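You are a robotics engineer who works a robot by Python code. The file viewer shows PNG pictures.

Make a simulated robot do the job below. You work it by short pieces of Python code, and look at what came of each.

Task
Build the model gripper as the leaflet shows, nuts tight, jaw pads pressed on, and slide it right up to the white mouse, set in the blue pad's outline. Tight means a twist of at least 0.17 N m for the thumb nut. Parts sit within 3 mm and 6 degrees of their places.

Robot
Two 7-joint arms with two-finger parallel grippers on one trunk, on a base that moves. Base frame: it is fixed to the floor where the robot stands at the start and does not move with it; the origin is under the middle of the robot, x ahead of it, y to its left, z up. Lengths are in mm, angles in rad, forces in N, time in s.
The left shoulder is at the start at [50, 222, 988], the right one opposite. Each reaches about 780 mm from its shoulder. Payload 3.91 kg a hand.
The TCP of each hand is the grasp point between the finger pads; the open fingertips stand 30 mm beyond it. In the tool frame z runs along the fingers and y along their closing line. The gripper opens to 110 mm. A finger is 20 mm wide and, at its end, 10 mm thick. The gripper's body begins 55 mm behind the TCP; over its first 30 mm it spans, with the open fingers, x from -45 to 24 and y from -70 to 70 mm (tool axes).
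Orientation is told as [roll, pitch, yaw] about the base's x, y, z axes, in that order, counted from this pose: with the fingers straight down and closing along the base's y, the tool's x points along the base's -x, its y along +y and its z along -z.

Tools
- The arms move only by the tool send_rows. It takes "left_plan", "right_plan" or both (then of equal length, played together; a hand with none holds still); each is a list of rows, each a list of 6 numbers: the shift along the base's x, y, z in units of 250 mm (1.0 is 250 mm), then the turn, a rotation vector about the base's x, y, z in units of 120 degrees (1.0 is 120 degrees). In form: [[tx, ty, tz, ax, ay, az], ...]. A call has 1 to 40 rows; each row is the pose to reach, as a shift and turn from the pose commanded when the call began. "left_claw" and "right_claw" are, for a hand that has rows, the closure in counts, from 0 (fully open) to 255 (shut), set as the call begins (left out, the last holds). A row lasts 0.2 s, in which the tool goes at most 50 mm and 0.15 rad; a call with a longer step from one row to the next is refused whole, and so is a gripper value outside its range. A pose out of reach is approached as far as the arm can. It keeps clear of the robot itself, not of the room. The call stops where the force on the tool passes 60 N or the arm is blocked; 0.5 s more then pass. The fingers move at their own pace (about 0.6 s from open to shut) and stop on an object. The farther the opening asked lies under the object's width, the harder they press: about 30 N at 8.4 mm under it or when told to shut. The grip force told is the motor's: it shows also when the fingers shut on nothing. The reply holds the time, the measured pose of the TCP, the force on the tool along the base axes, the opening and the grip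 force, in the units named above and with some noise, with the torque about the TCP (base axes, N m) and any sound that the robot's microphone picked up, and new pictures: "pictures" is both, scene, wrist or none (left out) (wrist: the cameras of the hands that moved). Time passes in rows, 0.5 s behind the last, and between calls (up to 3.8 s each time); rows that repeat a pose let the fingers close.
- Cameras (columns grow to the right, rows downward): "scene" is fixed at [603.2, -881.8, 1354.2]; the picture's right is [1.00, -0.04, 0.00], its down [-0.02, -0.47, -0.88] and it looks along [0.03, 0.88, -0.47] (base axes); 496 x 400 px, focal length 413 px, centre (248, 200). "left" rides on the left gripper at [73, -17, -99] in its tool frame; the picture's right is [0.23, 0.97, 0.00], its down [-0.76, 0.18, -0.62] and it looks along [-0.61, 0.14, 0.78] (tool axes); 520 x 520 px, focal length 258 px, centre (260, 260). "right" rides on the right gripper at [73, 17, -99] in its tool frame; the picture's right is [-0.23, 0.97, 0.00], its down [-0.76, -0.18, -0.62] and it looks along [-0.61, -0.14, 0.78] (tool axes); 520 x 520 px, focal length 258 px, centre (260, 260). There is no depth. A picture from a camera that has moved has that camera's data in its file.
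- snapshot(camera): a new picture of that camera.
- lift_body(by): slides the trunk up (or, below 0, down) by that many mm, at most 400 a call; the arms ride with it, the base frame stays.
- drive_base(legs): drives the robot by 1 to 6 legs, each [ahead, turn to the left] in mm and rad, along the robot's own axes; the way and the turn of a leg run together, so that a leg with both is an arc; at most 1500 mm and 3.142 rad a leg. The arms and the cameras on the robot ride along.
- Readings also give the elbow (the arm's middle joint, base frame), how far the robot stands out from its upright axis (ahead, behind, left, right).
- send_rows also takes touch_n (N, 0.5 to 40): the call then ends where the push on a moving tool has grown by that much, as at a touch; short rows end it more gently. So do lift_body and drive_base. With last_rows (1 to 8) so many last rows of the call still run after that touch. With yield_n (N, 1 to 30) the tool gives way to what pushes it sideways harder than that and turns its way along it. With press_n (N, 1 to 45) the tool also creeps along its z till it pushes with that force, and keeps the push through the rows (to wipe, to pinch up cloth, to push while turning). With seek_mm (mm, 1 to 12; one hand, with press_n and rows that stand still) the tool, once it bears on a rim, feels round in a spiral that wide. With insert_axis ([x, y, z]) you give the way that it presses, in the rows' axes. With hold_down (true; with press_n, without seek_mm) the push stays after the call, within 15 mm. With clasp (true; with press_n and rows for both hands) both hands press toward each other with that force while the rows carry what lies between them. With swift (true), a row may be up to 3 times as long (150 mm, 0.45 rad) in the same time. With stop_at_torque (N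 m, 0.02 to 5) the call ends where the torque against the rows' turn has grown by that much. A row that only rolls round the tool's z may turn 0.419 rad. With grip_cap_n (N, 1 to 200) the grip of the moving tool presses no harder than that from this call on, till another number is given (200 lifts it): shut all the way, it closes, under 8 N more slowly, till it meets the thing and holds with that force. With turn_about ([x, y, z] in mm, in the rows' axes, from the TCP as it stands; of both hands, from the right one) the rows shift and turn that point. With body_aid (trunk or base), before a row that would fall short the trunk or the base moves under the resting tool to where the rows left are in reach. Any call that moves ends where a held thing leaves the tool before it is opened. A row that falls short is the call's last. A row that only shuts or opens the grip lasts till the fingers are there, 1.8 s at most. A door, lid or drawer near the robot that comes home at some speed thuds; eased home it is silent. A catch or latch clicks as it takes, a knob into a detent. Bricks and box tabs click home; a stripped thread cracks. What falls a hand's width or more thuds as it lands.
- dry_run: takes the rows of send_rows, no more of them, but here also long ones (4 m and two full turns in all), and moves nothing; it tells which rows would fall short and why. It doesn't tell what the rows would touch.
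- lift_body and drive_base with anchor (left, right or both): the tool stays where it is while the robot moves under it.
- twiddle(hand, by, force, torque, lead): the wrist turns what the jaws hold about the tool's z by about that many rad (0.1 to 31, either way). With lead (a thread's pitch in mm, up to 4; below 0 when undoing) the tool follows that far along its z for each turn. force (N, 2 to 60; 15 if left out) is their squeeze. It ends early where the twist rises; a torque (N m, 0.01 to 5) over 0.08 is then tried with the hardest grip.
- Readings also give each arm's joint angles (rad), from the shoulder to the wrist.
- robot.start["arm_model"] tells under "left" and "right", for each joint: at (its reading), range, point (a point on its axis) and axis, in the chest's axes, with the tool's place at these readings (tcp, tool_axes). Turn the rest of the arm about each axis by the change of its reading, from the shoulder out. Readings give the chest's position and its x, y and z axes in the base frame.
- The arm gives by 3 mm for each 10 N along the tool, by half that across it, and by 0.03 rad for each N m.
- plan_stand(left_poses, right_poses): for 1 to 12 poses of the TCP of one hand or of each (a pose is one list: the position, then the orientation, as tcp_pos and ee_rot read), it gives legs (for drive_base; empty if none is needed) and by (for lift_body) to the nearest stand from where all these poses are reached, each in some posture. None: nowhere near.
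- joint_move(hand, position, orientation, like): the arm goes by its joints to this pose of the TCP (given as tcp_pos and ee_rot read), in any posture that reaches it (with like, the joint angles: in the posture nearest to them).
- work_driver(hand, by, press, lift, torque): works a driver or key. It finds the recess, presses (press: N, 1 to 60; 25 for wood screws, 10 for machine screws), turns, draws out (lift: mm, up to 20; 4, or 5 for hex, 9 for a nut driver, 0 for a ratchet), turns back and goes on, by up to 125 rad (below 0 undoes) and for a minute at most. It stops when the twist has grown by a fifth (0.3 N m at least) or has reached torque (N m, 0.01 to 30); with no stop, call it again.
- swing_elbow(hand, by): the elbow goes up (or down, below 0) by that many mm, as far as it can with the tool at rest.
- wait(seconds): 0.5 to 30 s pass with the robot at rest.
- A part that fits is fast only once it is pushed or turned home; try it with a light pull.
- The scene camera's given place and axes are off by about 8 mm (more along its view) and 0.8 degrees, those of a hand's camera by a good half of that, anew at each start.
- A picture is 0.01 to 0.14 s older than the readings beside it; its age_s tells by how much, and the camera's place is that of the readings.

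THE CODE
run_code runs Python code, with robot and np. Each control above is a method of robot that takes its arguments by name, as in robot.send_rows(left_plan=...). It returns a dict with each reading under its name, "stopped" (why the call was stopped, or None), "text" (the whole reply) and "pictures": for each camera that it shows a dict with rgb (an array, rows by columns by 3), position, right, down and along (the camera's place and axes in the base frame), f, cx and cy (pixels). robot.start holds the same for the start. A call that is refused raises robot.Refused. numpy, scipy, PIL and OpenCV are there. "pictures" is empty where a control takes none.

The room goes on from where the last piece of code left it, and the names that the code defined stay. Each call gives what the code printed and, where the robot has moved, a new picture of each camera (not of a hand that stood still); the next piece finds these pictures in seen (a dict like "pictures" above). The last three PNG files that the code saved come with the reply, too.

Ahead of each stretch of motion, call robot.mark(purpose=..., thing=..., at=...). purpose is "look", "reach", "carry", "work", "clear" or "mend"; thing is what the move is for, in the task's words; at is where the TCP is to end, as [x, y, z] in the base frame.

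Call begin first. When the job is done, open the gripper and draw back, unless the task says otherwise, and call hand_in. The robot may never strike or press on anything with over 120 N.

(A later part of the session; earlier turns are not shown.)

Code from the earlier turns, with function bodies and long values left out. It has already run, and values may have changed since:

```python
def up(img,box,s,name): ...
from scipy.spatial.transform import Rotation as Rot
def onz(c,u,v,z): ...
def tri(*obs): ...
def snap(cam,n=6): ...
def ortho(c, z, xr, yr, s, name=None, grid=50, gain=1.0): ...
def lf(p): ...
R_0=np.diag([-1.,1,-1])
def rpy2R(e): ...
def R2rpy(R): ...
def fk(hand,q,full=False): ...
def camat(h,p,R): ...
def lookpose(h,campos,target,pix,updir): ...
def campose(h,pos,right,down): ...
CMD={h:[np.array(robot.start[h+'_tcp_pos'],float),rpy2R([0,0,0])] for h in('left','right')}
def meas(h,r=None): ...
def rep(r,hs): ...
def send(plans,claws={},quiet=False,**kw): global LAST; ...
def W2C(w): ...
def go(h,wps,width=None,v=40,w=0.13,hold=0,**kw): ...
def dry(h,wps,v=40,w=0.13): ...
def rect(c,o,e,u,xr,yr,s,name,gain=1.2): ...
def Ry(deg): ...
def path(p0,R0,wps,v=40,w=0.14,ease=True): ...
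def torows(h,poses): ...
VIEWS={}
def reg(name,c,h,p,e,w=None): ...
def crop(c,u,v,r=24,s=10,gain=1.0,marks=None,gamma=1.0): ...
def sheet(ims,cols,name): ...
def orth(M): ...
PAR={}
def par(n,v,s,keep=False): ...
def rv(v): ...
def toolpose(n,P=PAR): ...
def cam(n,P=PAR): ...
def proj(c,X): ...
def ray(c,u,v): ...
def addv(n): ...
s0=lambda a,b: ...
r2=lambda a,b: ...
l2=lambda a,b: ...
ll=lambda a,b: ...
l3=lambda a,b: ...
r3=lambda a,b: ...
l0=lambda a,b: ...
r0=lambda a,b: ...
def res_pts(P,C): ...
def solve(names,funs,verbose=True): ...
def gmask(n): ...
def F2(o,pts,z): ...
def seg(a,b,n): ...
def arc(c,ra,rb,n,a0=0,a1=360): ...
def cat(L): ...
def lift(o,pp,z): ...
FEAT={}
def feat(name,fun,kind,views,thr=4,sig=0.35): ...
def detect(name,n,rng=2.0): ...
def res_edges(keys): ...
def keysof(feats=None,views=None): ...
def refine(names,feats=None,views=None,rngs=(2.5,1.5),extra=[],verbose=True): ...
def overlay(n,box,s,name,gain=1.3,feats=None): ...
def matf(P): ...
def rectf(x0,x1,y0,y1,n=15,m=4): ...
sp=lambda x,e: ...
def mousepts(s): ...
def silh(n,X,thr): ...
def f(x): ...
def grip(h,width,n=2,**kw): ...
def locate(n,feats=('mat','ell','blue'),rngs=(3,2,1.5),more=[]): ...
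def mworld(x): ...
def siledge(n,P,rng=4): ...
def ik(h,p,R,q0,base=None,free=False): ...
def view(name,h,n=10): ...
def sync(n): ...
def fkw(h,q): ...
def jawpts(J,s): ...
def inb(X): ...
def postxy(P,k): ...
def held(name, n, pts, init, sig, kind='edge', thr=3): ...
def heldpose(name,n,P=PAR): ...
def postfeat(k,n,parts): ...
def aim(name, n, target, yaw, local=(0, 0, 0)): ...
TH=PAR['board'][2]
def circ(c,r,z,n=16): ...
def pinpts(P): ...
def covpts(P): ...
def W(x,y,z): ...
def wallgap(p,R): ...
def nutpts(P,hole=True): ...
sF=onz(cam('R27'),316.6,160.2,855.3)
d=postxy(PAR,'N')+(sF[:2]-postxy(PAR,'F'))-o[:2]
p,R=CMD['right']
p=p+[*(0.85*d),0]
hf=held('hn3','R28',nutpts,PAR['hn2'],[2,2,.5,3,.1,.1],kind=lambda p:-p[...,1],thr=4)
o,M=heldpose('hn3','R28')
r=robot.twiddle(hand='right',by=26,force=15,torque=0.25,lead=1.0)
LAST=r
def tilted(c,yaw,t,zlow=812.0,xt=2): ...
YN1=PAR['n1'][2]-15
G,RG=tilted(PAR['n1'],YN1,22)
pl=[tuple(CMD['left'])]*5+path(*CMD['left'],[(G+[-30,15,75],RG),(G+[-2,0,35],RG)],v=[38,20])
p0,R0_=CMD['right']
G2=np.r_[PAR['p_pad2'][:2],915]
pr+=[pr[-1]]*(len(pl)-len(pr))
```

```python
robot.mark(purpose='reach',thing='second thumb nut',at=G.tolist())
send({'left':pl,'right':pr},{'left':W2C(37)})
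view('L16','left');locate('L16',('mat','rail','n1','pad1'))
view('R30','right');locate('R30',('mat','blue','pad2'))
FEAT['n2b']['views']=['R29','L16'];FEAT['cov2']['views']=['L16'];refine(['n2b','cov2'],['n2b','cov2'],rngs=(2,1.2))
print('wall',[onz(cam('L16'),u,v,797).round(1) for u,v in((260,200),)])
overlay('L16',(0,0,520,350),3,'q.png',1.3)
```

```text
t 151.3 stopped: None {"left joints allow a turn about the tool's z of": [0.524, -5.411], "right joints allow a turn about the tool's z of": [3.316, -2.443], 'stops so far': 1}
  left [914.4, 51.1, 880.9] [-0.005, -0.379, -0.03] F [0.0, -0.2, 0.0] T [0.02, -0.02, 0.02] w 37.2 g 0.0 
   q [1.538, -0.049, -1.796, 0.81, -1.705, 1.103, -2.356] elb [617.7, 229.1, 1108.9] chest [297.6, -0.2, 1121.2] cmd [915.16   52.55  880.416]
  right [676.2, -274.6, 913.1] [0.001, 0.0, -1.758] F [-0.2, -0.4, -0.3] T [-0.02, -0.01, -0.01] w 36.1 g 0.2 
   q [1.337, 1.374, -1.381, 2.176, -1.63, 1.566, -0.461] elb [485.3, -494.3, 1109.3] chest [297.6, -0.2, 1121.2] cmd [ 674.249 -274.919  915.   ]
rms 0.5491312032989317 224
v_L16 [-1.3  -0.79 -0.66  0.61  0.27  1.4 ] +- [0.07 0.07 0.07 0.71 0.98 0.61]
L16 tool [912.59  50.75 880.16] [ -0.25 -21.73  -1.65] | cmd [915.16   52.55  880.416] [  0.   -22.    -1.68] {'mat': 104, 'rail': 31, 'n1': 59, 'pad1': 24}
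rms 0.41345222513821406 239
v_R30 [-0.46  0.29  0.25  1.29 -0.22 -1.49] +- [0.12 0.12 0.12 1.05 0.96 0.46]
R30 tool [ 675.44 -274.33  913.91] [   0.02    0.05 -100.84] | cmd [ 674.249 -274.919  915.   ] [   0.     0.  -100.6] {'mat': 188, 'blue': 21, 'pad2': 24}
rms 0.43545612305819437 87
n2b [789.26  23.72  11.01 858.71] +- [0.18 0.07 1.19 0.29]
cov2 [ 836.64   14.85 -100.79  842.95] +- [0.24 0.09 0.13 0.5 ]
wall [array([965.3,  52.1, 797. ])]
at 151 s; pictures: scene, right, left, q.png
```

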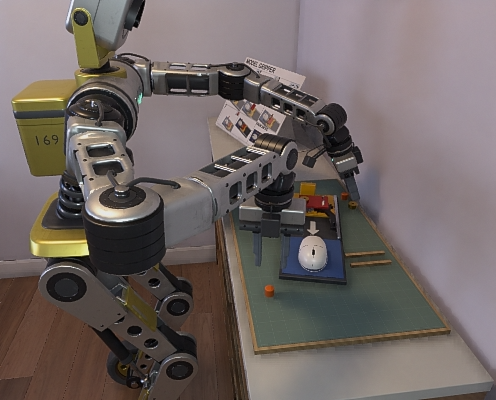

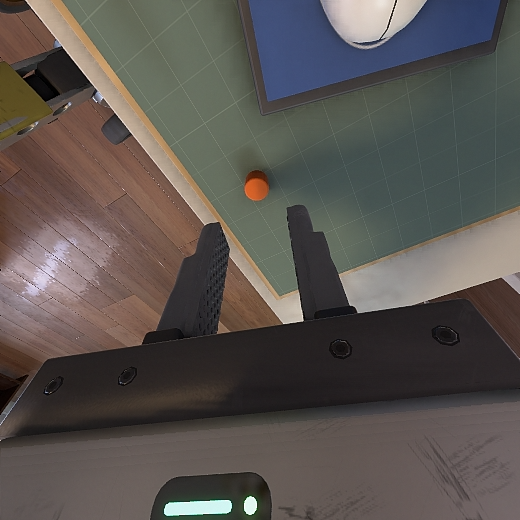

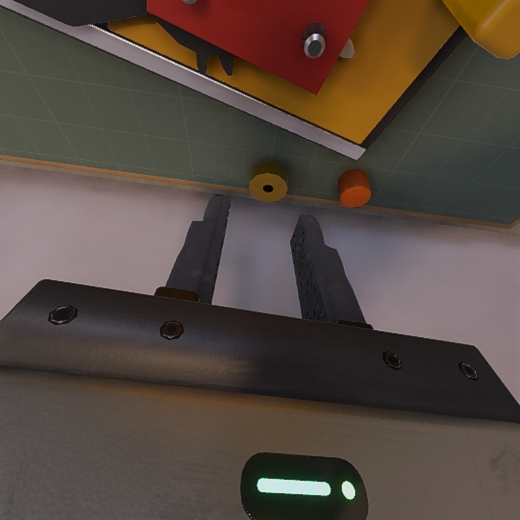

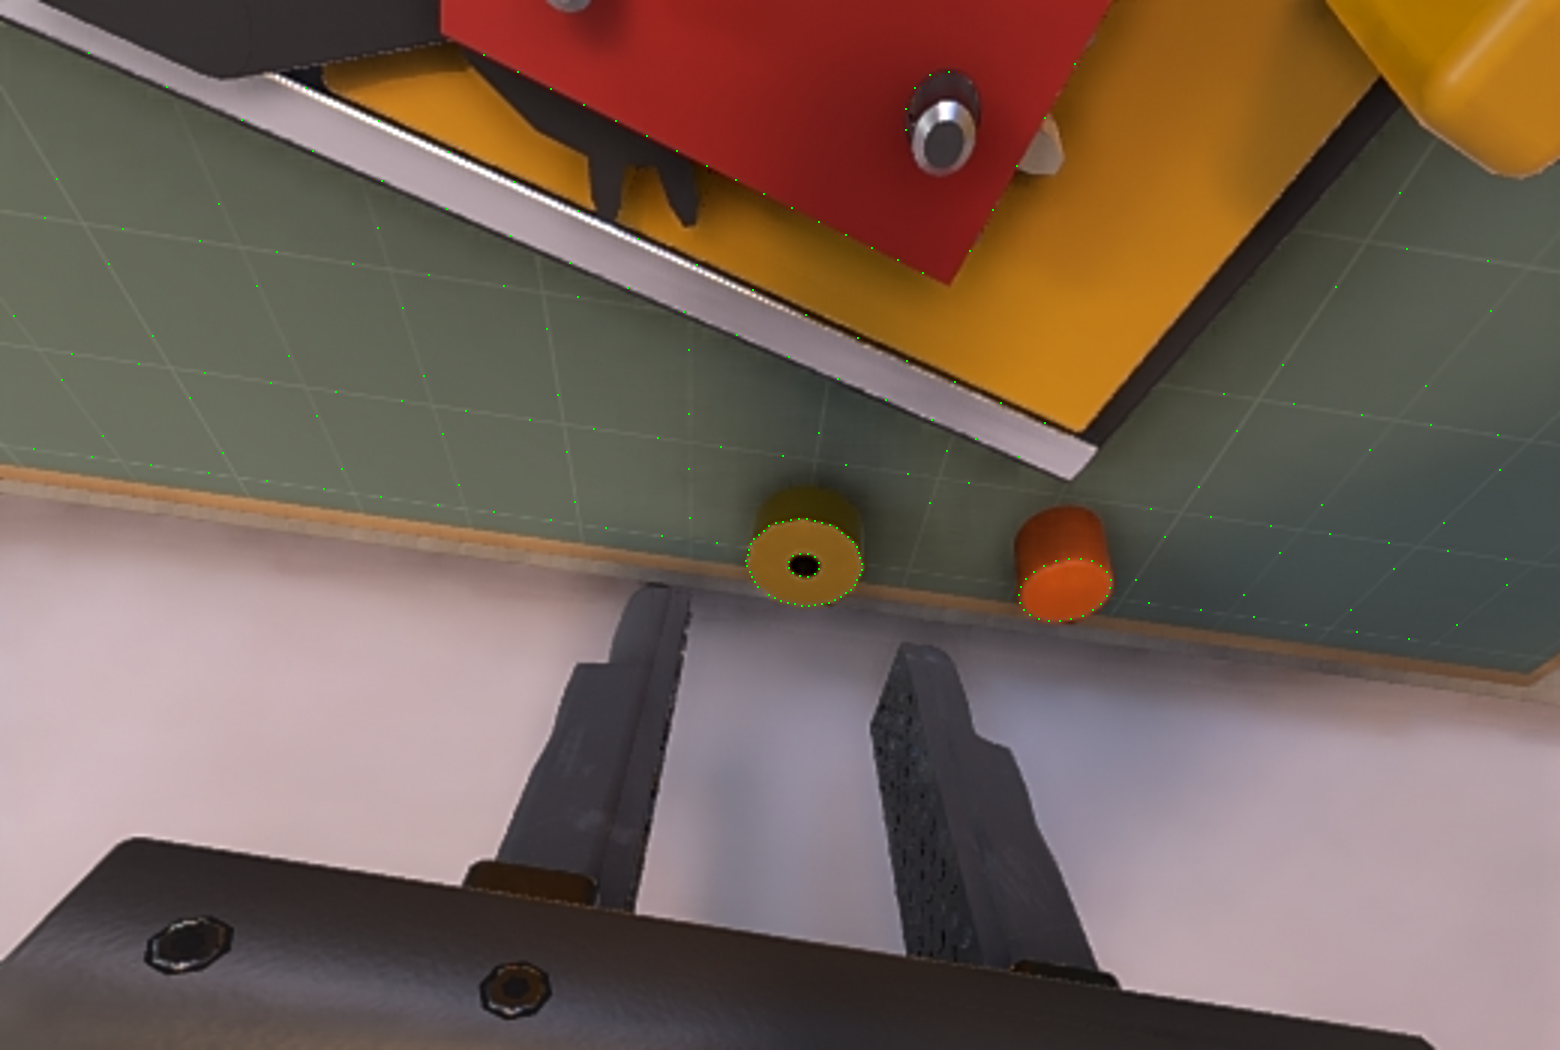

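```python
def psync(n,k=0.8):
    h=VIEWS[n]['hand'];CMD[h][0]=CMD[h][0]+k*(toolpose(n)[0]-CMD[h][0])
psync('L16')
go('left',[(G+[0,0,12],RG),(G,RG)],v=[14,7])
view('L17','left');locate('L17',('mat','rail','n1','pad1'))
p,R=toolpose('L17');e=R.T@(np.r_[PAR['n1'][:2],820]-p);print(e)
if abs(e[1])<2.5 and abs(e[0]-2)<3 and np.linalg.norm(LAST['left_ft_force'])<3:
    grip('left',15.5,2)
    view('L18','left');locate('L18',('mat','rail','pad1'))
    par('n1g',PAR['n1'],np.array([3,3,10,.05]));feat('n1g',lambda P:lift(P['n1g'],nutpts(P),P['n1g'][3]),lambda p:-p[...,0],['L18'],thr=4,sig=.4);refine(['n1g'],['n1g'],rngs=(3,1.2))
    overlay('L18',(190,160,340,290),7,'r.png',1.6,['n1g'])
```

```text
t 152.7 stopped: None {"left joints allow a turn about the tool's z of": [0.524, -5.411], 'stops so far': 1}
  left [918.6, 53.7, 845.8] [-0.003, -0.382, -0.027] F [-0.8, 0.3, -0.4] T [0.02, -0.02, 0.01] w 37.2 g 0.1 
   q [1.466, -0.087, -1.813, 0.712, -1.721, 1.045, -2.393] elb [615.0, 214.4, 1085.7] chest [297.6, -0.2, 1121.2] cmd [917.16   52.55  845.416]
rms 0.6490085929722813 184
v_L17 [-0.91 -0.75 -0.65 -0.01  1.2   0.69] +- [0.07 0.05 0.06 0.7  0.92 0.73]
L17 tool [917.15  53.   845.2 ] [ -0.18 -21.75  -1.53] | cmd [917.16   52.55  845.416] [  0.   -22.    -1.68] {'mat': 70, 'rail': 29, 'n1': 60, 'pad1': 19}
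[ 1.649 -0.389 26.475]
t 153.4 stopped: None {'left_mean force': [-0.37, -0.45, -0.17], 'right_mean force': [0.43, -0.04, 0.02], "left joints allow a turn about the tool's z of": [0.524, -5.411], 'stops so far': 1}
  left [918.6, 53.8, 845.7] [-0.004, -0.382, -0.028] F [0.2, 0.0, -0.3] T [0.02, 0.0, 0.0] w 22.3 g 23.6 
   q [1.466, -0.087, -1.813, 0.712, -1.721, 1.045, -2.393] elb [615.0, 214.4, 1085.7] chest [297.6, -0.2, 1121.2] cmd [917.16   52.55  845.416]
rms 0.7270663351411842 134
v_L18 [-0.87 -0.72 -0.78  0.38  0.56  0.76] +- [0.07 0.08 0.07 0.79 1.01 0.75]
L18 tool [917.15  53.03 844.97] [ -0.18 -21.79  -1.58] | cmd [917.16   52.55  845.416] [  0.   -22.    -1.68] {'mat': 78, 'rail': 29, 'pad1': 21}
rms 0.40868335057150385 40
n1g [925.55  52.99  13.65 824.28] +- [0.09 0.08 2.18 0.05]
at 153 s; pictures: scene, left, r.png
```

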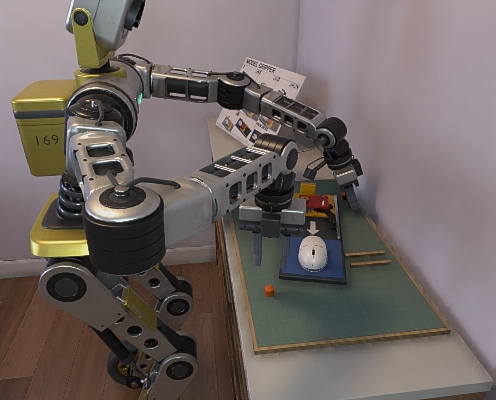

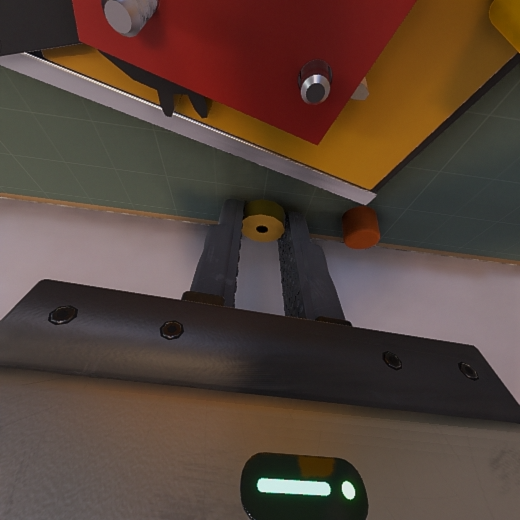

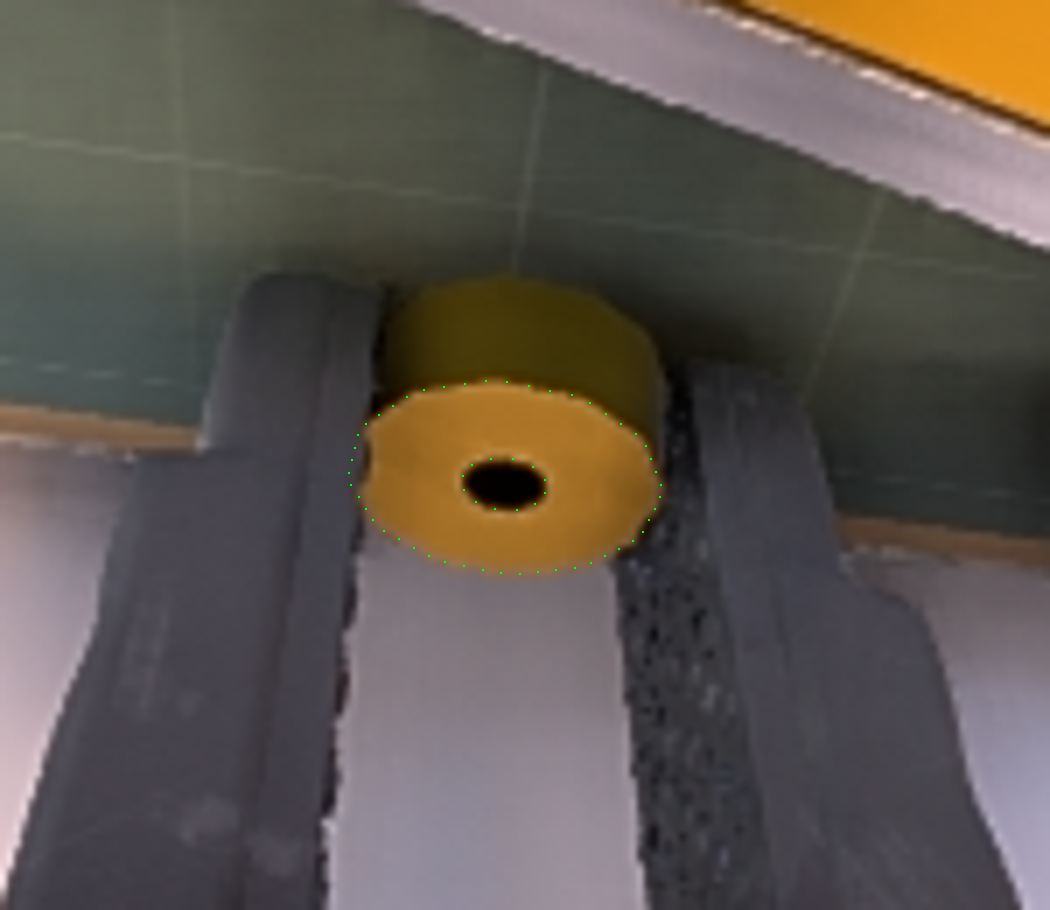

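```python
def held_from(name,n,o,yaw,pts,sig,kind,thr=4):
    tp,R=toolpose(n);x=np.r_[R.T@(np.array(o)-tp),Rot.from_matrix((R@R_0).T@rv([0,0,np.radians(yaw)])).as_euler('zyx',degrees=True)]
    return held(name,n,pts,x,sig,kind,thr)
held_from('hm','L18',PAR['n1g'][[0,1,3]],PAR['n1g'][2],nutpts,[2,2,.05,3,.1,.1],lambda p:-p[...,1]);print(PAR['hm'])
SF=np.array([836.7,15.0]);print(onz(cam('L18'),122,15,855.3))
p0,R0_=CMD['left'];R=rv([0,0,np.radians(27)])@R0_;p=np.r_[SF,872.5]-R@PAR['hm'][:3]
wp=[(p0+[-4,0,50],None),(p+[8,4,20],R),(p,R)]
ps=path(p0,R0_,wp,v=[22,28,9]);print(robot.dry_run(left_plan=torows('left',ps+[(p-[0,0,13],R),(np.r_[SF,882],Ry(100))]))['text'],min(wallgap(*a) for a in ps))
robot.mark(purpose='carry',thing='second thumb nut onto the far stud',at=(p-[0,0,11]).tolist())
send({'left':ps})
view('L19','left');locate('L19',('mat','rail','pad1'))
hf=held('hm2','L19',nutpts,PAR['hm'],[.5,2,.3,3,3,3],kind=lambda p:-p[...,1],thr=4);refine(['hm2'],[hf],rngs=(2,1.2))
for k in('hm','hm2'): o,M=heldpose(k,'L19');print('top',o,'bottom',o-14*M[:,2],'stud',SF)
FEAT['n2b']['views']=['R29','L19'];FEAT['cov2']['views']=['L16','L19','R29'];refine(['n2b','cov2'],['n2b','cov2'],rngs=(2,1.2))
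overlay('L19',(150,80,380,280),6,'s.png',1.4,[hf,'n2b','cov2'])
```

```text
[-0.121  0.263 22.335 15.226 21.79   0.177]
[836.508  15.274 855.3  ]
every row is in reach 14.099467733078155
t 155.7 stopped: None {"left joints allow a turn about the tool's z of": [1.396, -4.887], 'stops so far': 1}
  left [829.8, 12.1, 892.7] [-0.004, -0.385, 0.447] F [0.4, 0.1, -0.2] T [-0.04, -0.02, -0.01] w 22.3 g 23.6 
   q [1.649, -0.079, -1.881, 1.169, -1.765, 1.312, -1.506] elb [622.5, 220.3, 1139.1] chest [297.7, -0.2, 1121.2] cmd [829.148  11.136 893.163]
rms 0.5399876250852422 144
v_L19 [-0.04 -1.35 -0.11 -1.15  0.71 -1.21] +- [0.08 0.11 0.07 0.71 0.94 0.46]
L19 tool [829.54  10.64 892.51] [ -0.29 -21.95  25.57] | cmd [829.148  11.136 893.163] [ -0.   -22.    25.32] {'mat': 98, 'rail': 40}
rms 0.32084693255007335 42
hm2 [-0.12  0.28 22.33 15.03 21.59  0.22] +- [0.17 0.11 0.28 2.04 0.41 0.89]
top [837.104  14.431 871.842] bottom [837.151  14.424 857.842] stud [836.7  15. ]
top [837.098  14.444 871.843] bottom [837.184  14.468 857.843] stud [836.7  15. ]
rms 0.5943568446136076 252
n2b [789.19  23.66  11.23 858.55] +- [0.03 0.03 0.73 0.04]
cov2 [ 836.04   14.65 -100.9   844.19] +- [0.04 0.03 0.07 0.07]
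at 156 s; pictures: scene, left, s.png
```

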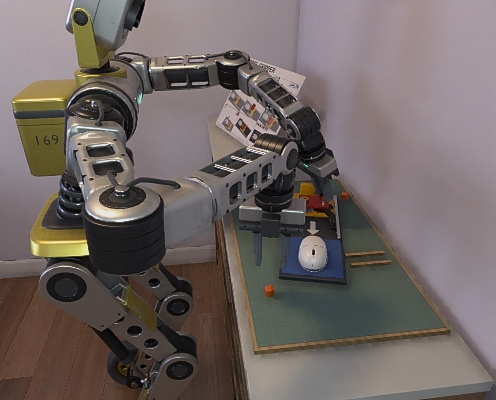

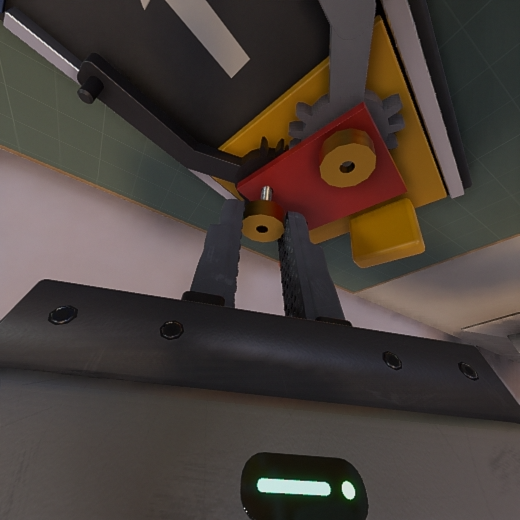

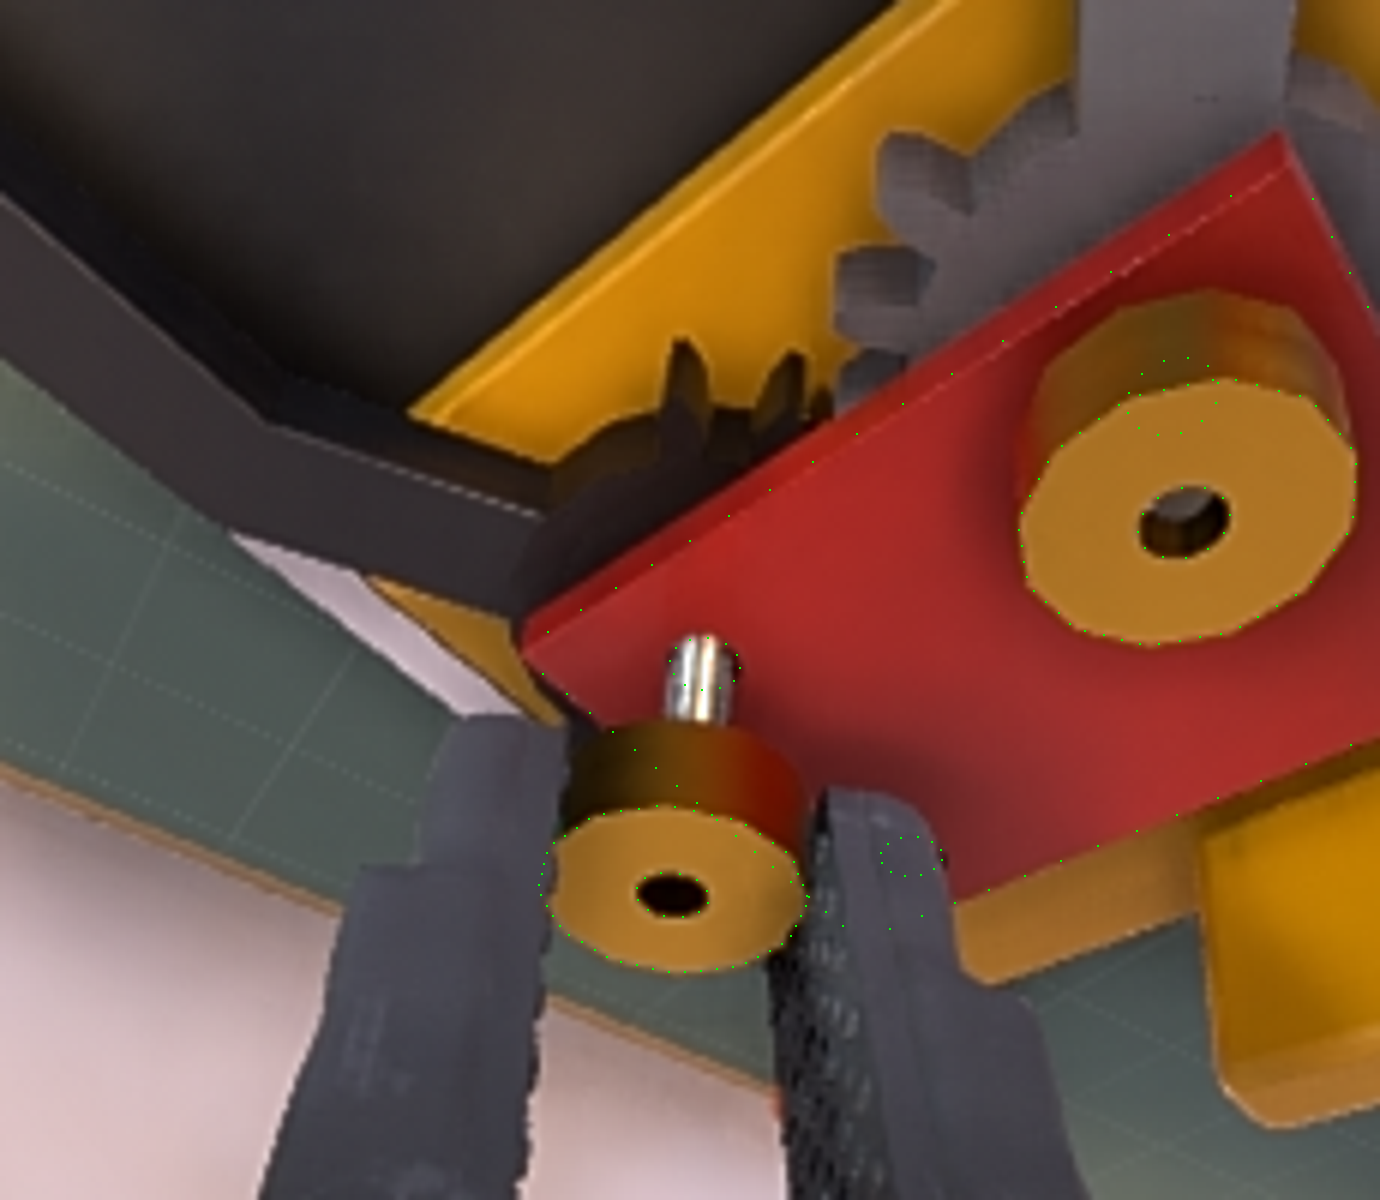

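```python
p,R=CMD['left'];p=p+[-.45,.42,0]
go('left',[(p+[0,0,-1.3],R),(p+[0,0,-11.3],R)],v=[1.5,2],touch_n=4)
view('L20','left');locate('L20',('mat','rail','cov2','n2b'))
hf=held('hm3','L20',nutpts,PAR['hm2'],[.5,2,.5,3,3,3],kind=lambda p:-p[...,1],thr=4);refine(['hm3'],[hf],rngs=(2,1.2))
o,M=heldpose('hm3','L20');print('top',o,'bottom',o-14*M[:,2],'stud',SF)
overlay('L20',(190,140,340,280),6,'t.png',1.4,[hf])
```

```text
t 157.8 stopped: stopped in row 7 (left hand): the force on the tool changed by as much as was asked; the commanded pose now lies on the row's line, as far along as the tool got {"left joints allow a turn about the tool's z of": [1.396, -4.887], 'stops so far': 1, 'stopped in row 7 (left hand)': "the force on the tool changed by as much as was asked; the commanded pose now lies on the row's line, as far along as the tool got"}
  left [828.3, 12.5, 882.5] [-0.006, -0.384, 0.445] F [1.2, 0.0, -0.6] T [0.01, -0.02, -0.01] w 22.3 g 23.8 
   q [1.632, -0.08, -1.894, 1.164, -1.777, 1.299, -1.501] elb [619.0, 222.2, 1131.2] chest [297.8, -0.2, 1121.2] cmd [828.3  12.5 882.5]
rms 0.7458415045649092 219
v_L20 [ 0.45 -1.71  0.05  0.58  2.88 -0.17] +- [0.04 0.06 0.05 0.53 0.63 0.41]
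L20 tool [829.63  11.16 881.96] [ -0.22 -21.83  25.5 ] | cmd [828.3  12.5 882.5] [ -0.34 -22.    25.5 ] {'mat': 84, 'rail': 39, 'cov2': 30, 'n2b': 60}
rms 0.31518245054049043 41
hm3 [-0.14  0.28 22.32 15.29 21.65  0.34] +- [0.25 0.12 0.43 2.05 0.44 0.94]
top [837.15   14.965 861.288] bottom [837.177  15.01  847.288] stud [836.7  15. ]
at 158 s; pictures: scene, left, t.png
```

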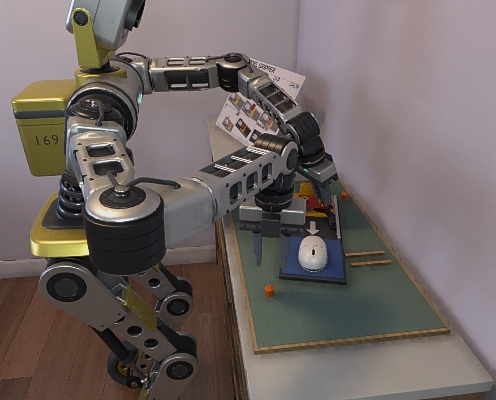

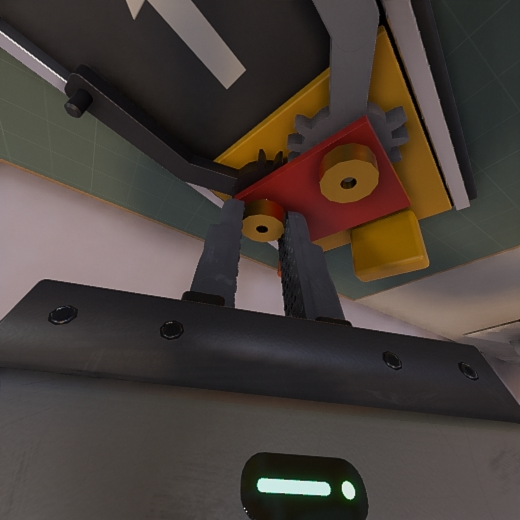

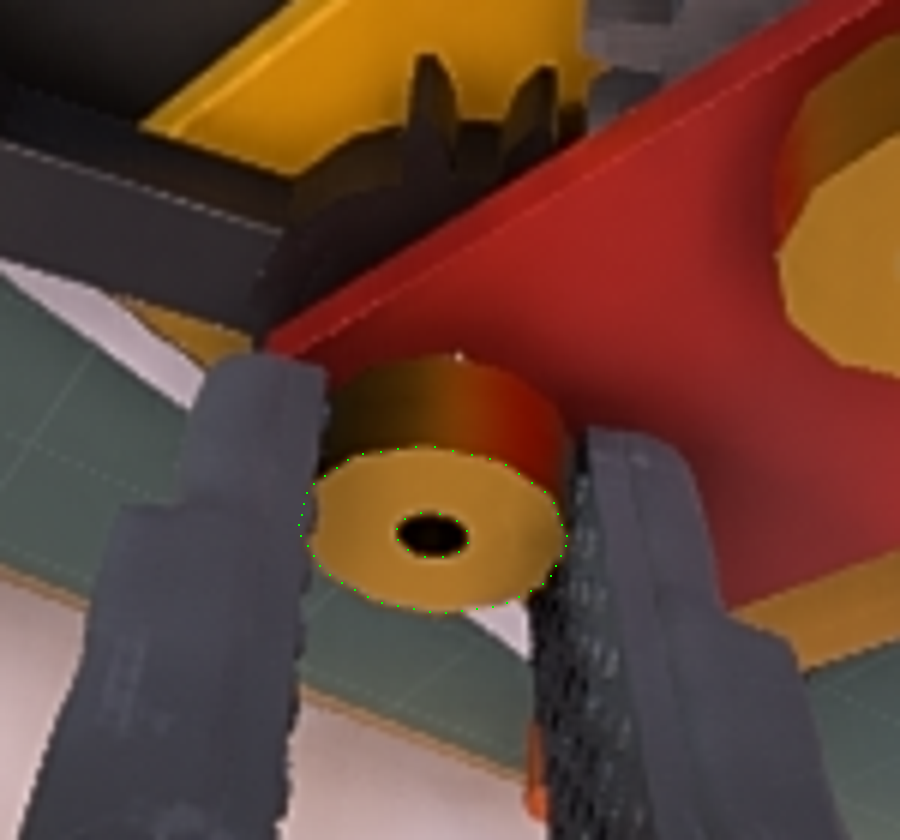

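```python
sync('L20');p0,R0_=CMD['left']
T=np.r_[SF,882.3]
robot.mark(purpose='reach',thing='second thumb nut, upright grip for screwing',at=T.tolist())
ps=[(p0,R0_)]+path(p0,R0_,[(T,Ry(85.5))]);print(robot.dry_run(left_plan=torows('left',ps))['text'])
send({'left':ps},{'left':W2C(34)})
view('L21','left');locate('L21',('mat','rail','cov2','n2b'))
par('n1b',[*SF,10,861.3],np.array([.3,.3,15,3]));feat('n1b',lambda P:lift(P['n1b'],nutpts(P),P['n1b'][3]),lambda p:-p[...,1],['L21'],thr=4,sig=.4);refine(['n1b'],['n1b'],rngs=(3,2,1.2))
```

```text
every row is in reach
t 160.5 stopped: None {"left joints allow a turn about the tool's z of": [2.094, -3.84], 'stops so far': 1}
  left [838.5, 16.8, 882.5] [0.004, 0.0, 1.497] F [0.4, 0.5, 0.2] T [0.01, -0.01, -0.03] w 34.0 g 0.2 
   q [1.527, -0.15, -1.709, 0.731, -1.499, 1.456, -0.885] elb [619.5, 201.0, 1103.9] chest [297.7, -0.1, 1121.2] cmd [836.7  15.  882.3]
rms 0.5899181398449441 259
v_L21 [ 0.37 -0.72  0.12 -0.57  0.27  0.3 ] +- [0.06 0.08 0.07 0.82 0.54 0.4 ]
L21 tool [838.24  15.15 882.88] [ 0.32  0.02 85.84] | cmd [836.7  15.  882.3] [-0.  -0.  85.5] {'mat': 167, 'rail': 45, 'cov2': 28, 'n2b': 13}
rms 0.38911545262980474 60
n1b [836.78  14.72  10.48 861.62] +- [0.05 0.17 1.17 0.29]
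at 160 s; pictures: scene, left
```

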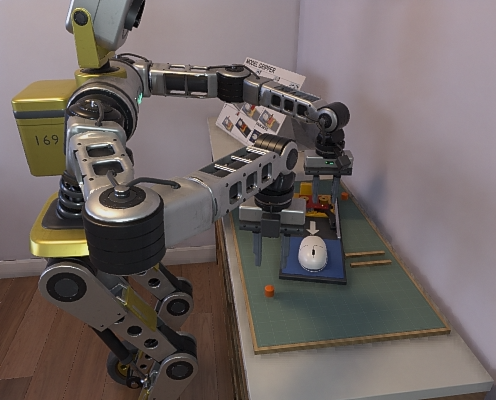

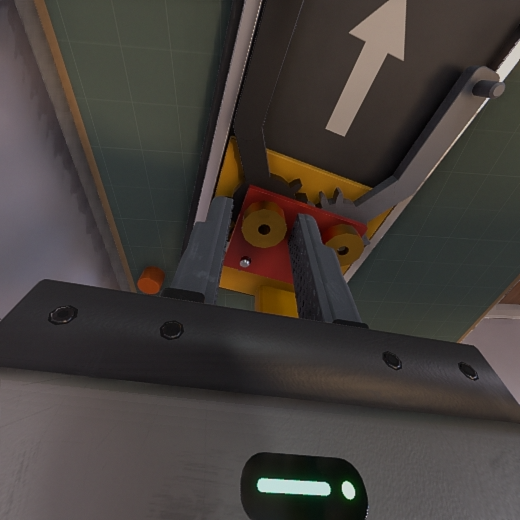

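```python
robot.mark(purpose='work',thing='second thumb nut, screw it tight',at=[836.7,14.9,879.2])
p,R=CMD['left'];go('left',[(p+[-1.35,-.3,-.5],R)],hold=1)
view('L22','left');locate('L22',('mat','rail','n1b'))
e=toolpose('L22')[0][:2]-PAR['n1b'][:2];print(e)
if np.linalg.norm(e)<0.9:
    r=robot.twiddle(hand='left',by=26,force=15,torque=0.25,lead=1.0);LAST=r;print(r['text'])
    CMD['left']=list(meas('left'))
    view('L23','left');locate('L23',('mat',))
    par('n1b',[*SF,10,858.5],np.array([.3,.3,15,3]));FEAT['n1b']['views']=['L23'];refine(['n1b'],['n1b'],rngs=(3,2,1.2))
    sheet([overlay('L23',(0,0,520,350),3,None,1.3,['n1b','n2b','cov2','black2','grey2','rail'])],1,'u.png')
```

```text
t 161.1 stopped: None {"left joints allow a turn about the tool's z of": [2.094, -3.84], 'stops so far': 1}
  left [836.1, 14.8, 881.8] [0.004, -0.002, 1.494] F [-0.9, -0.3, 0.2] T [0.02, 0.0, 0.05] w 34.0 g 0.0 
   q [1.527, -0.145, -1.71, 0.75, -1.501, 1.452, -0.874] elb [616.1, 201.7, 1106.3] chest [297.6, -0.2, 1121.2] cmd [835.35  14.7  881.8 ]
rms 0.4856206232004554 273
v_L22 [ 0.4  -1.14 -0.06 -0.93  0.79  0.32] +- [0.04 0.06 0.07 0.75 0.44 0.4 ]
L22 tool [836.1   13.77 881.84] [ 0.23 -0.05 85.65] | cmd [835.35  14.7  881.8 ] [-0.  -0.  85.5] {'mat': 165, 'rail': 43, 'n1b': 59}
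[-0.678 -0.954]
at 161 s; pictures: scene
```

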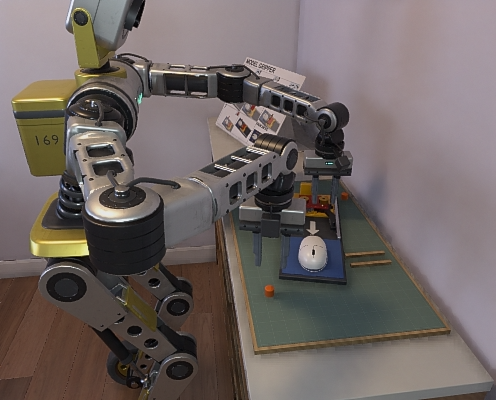

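```python
r=robot.twiddle(hand='left',by=26,force=15,torque=0.25,lead=1.0);LAST=r;print(r['text'])
CMD['left']=list(meas('left'))
view('L23','left');locate('L23',('mat',))
par('n1b',[*SF,10,858.5],np.array([.3,.3,15,3]));FEAT['n1b']['views']=['L23'];refine(['n1b'],['n1b'],rngs=(3,2,1.2))
sheet([overlay('L23',(0,0,520,350),3,None,1.3,['n1b','n2b','cov2','black2','grey2','rail'])],1,'u.png')
```

```text
time_s: 215.3
left_tcp_pos: [835.9, 13.4, 878.8]
left_ee_rot: [0.005, -0.013, 2.199]
left_ft_force: [-0.4, 0.0, -0.7]
left_mean force: [0.12, -0.07, -0.1]
left_ft_torque: [0.01, -0.03, 0.02]
left_width: 36.7
left_finger_force: 0.1
left_joint angles: [1.501, -0.161, -1.667, 0.716, -1.55, 1.477, -0.185]
left_elbow: [620.6, 194.4, 1098.5]
right_tcp_pos: [676.1, -274.6, 913.1]
right_ee_rot: [0.001, -0.002, -1.761]
right_ft_force: [-0.3, -0.7, -1.6]
right_mean force: [-0.06, -0.33, 0.23]
right_ft_torque: [-0.03, 0.01, -0.01]
right_width: 36.1
right_finger_force: 0.1
right_joint angles: [1.337, 1.374, -1.381, 2.176, -1.63, 1.566, -0.461]
right_elbow: [485.3, -494.3, 1109.3]
trunk travel left (down, up): [-363.0, 119.0]
robot x, y, heading: [295.3, 1.7, 0.126]
stands out: [613.0, 293.0, 293.0, 574.0]
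chest position: [297.6, -0.2, 1121.2]
chest axes: [[0.9927, 0.1204, 0.0], [-0.1204, 0.9927, 0.0], [0.0, 0.0, 1.0]]
stops so far: 1
fingers rolled: 19.042
strokes: 10
stopped: the twist at the wrist rose to the torque asked for
rms 0.605426238636877 148
v_L23 [ 0.94 -0.44 -0.19 -0.11 -0.06  0.25] +- [0.09 0.1  0.1  0.97 0.89 0.39]
L23 tool [836.9   13.4  878.58] [  0.29  -0.73 126.  ] | cmd [835.9  13.4 878.8] [  0.29  -0.74 125.99] {'mat': 142}
rms 1.0582310457216706 57
n1b [836.13  13.8    9.29 858.17] +- [0.15 0.13 1.26 0.3 ]
at 215 s; pictures: scene, left, u.png
```

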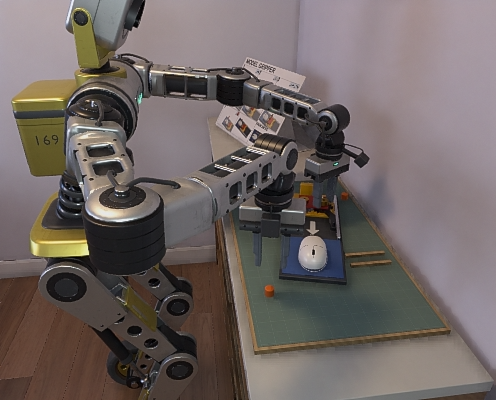

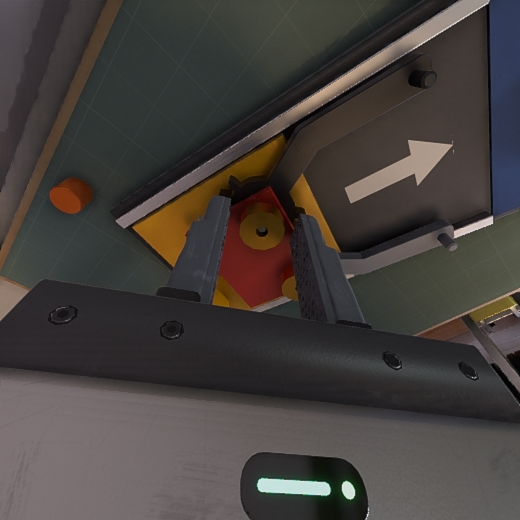

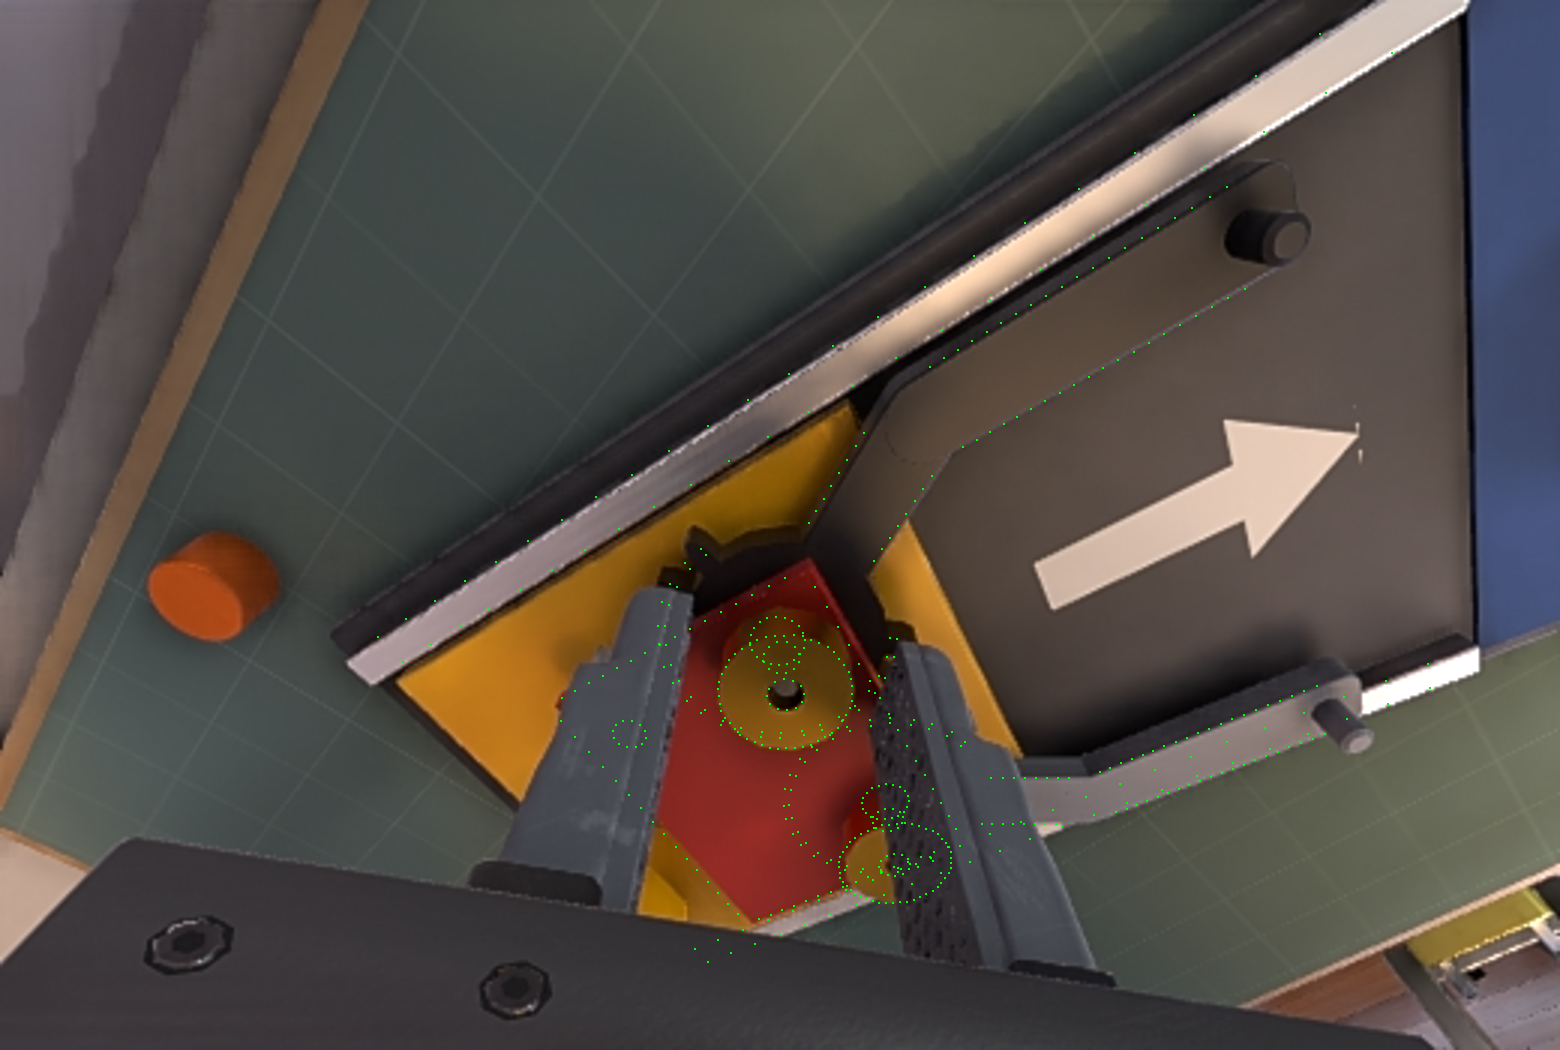

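```python
locate('L23',('mat','rail','blue','pad1'))
def jaws(n,sh=0,rng=3):
    f_=np.array([np.cos(np.radians(TH)),np.sin(np.radians(TH))])*sh
    for k,q in(('black2','F'),('grey2','N')):
        y=PAR[k][2];par(k,[*(postxy(PAR,q)+f_),y,838.2],np.array([.5,1,3,.2]));FEAT[k]['views']=[n] if isinstance(n,str) else n
    refine(['black2','grey2'],['black2','grey2'],rngs=(rng,2,1.2))
for n,sh in(('L19',.3),('L21',.3),('L23',1.5)): print(n);jaws(n,sh,5)
par('n1b',[*SF,10,858.5],np.array([2,2,15,.1]));refine(['n1b'],['n1b'],rngs=(3,2,1.2));print(inb(PAR['n1b']))
bp=tri((cam('L23'),1290/3,240/3),(cam('L20'),72.3,109.5));print(bp)
sheet([crop(VIEWS['L23'],425,80,20,10,2),crop(VIEWS['L23'],448,242,20,10,1.5),crop(VIEWS['L22'],490,90,20,10,1.8),crop(VIEWS['L20'],76,105,20,10,2.5),crop(VIEWS['R29'],465,209,20,10,2),crop(VIEWS['R24'],485,123,20,10,2),crop(VIEWS['R24'],444,280,20,10,1.5),crop(VIEWS['L14'],122,24,20,10,1.5)],4,'v.png')
```

```text
rms 0.6800560140361954 239
v_L23 [ 1.18 -0.51 -0.28  0.09  1.3   0.85] +- [0.05 0.09 0.06 0.81 0.6  0.3 ]
L23 tool [837.14  13.33 878.49] [  0.35  -0.78 126.04] | cmd [835.9  13.4 878.8] [  0.29  -0.74 125.99] {'mat': 142, 'rail': 53, 'blue': 14, 'pad1': 24}
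L19
rms 0.7411406843361213 125
black2 [ 836.95   14.98 -100.98  838.3 ] +- [0.17 0.14 0.1  0.18]
grey2 [ 789.84   23.57 -101.32  838.29] +- [0.1  0.14 0.14 0.19]
L21
rms 0.9421001938468729 122
black2 [ 836.71   14.54 -100.14  838.17] +- [0.11 0.15 0.11 0.2 ]
grey2 [ 789.19   23.5  -100.93  838.52] +- [0.14 0.14 0.12 0.19]
L23
rms 0.8792758876668201 117
black2 [ 837.13   12.45 -101.27  837.87] +- [0.13 0.11 0.09 0.19]
grey2 [ 788.76   21.05 -100.92  838.21] +- [0.34 0.34 0.25 0.19]
rms 0.7889285721775364 56
n1b [836.55  13.52   6.74 858.51] +- [0.07 0.07 1.22 0.1 ]
[-197.926   24.158]
(array([842.649, -78.415, 849.057]), [0.6177123013699716, 0.6177123013700049])
at 215 s; pictures: v.png
```

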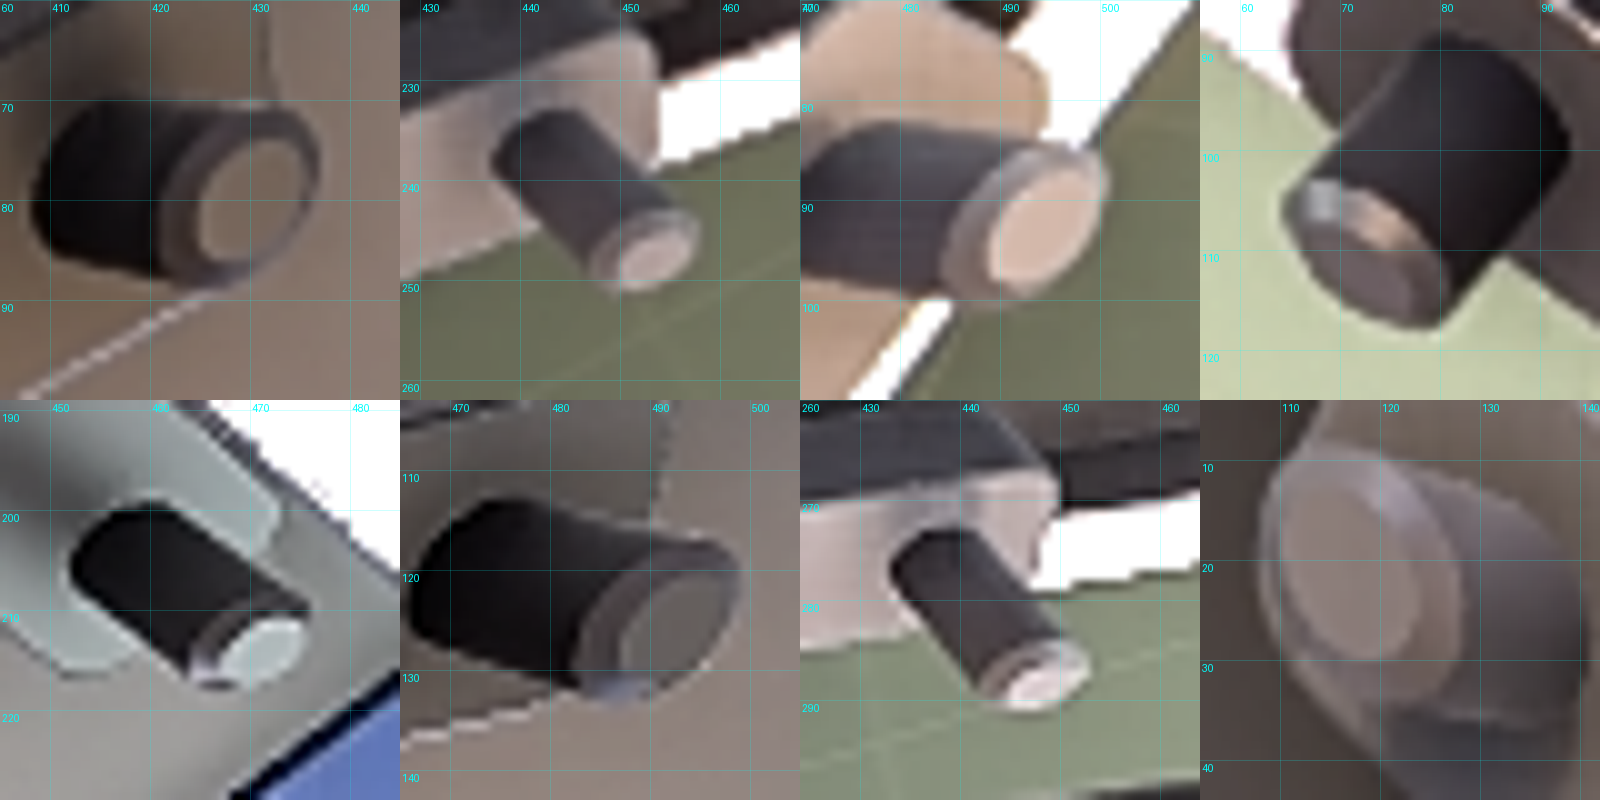

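```python
t=tri((cam('R24'),492.3,125.7),(cam('R29'),471,214),(cam('L20'),71.3,111.8));print(t);ZP=t[0][2]
print(tri((cam('R24'),448.3,288),(cam('L22'),494.2,92.8),(cam('L14'),116.5,21.3)))
BP=onz(cam('L23'),430,80,ZP);GP=onz(cam('L23'),453.6,247.8,ZP);print(BP,GP,inb(BP),inb(GP))
psync('L23',1);CMD['left'][1]=toolpose('L23')[1]
G,RG=tilted(PAR['p_pad1'],5,18,zlow=812.6,xt=1.5);p0,R0_=CMD['left']
ps=path(p0,R0_,[(p0+[0,0,36],None),(G+[-10,-4,62],RG),(G+[0,0,22],RG),(G,RG)],v=[22,40,18,9])
print(robot.dry_run(left_plan=torows('left',ps))['text'],min(wallgap(*a) for a in ps),min((a[0]+a[1]@[10,0,32])[2] for a in ps[3:-7]))
robot.mark(purpose='reach',thing='first jaw pad',at=G.tolist())
send({'left':ps})
view('L24','left');locate('L24',('mat','rail','pad1'))
p,R=toolpose('L24');e=R.T@(np.r_[PAR['p_pad1'][:2],820]-p);print(e)
```

```text
(array([842.763, -77.609, 850.022]), [0.20042835793513494, 0.14252797772383463, 0.08590432167645877])
(array([750.481, -60.485, 850.448]), [0.3022480936182564, 0.4540982231678487, 0.2000397451835991])
[842.982 -78.72  850.022] [749.515 -61.765 850.022] [-108.446   47.449] [-107.912  -47.542]
every row is in reach 9.686885615475525 875.2987000350101
t 220.2 stopped: None {"left joints allow a turn about the tool's z of": [0.698, -5.411], 'stops so far': 1}
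  left [910.2, 103.9, 846.3] [0.003, -0.309, 0.086] F [0.4, 1.1, 0.0] T [-0.02, -0.04, 0.01] w 36.7 g 0.1 
   q [1.471, 0.037, -1.773, 0.805, -1.728, 1.133, -2.332] elb [615.9, 252.4, 1088.6] chest [297.7, -0.2, 1121.2] cmd [910.037 104.14  846.124]
rms 0.8224191739461509 136
v_L24 [-0.02 -0.82 -0.29  0.01  4.58  1.43] +- [0.06 0.07 0.07 0.84 1.01 0.61]
L24 tool [908.96 103.85 845.98] [  0.18 -17.44   4.99] | cmd [910.037 104.14  846.124] [ -0. -18.   5.] {'mat': 87, 'rail': 20, 'pad1': 23}
[ 0.138  0.108 27.188]
at 220 s; pictures: scene, left
```

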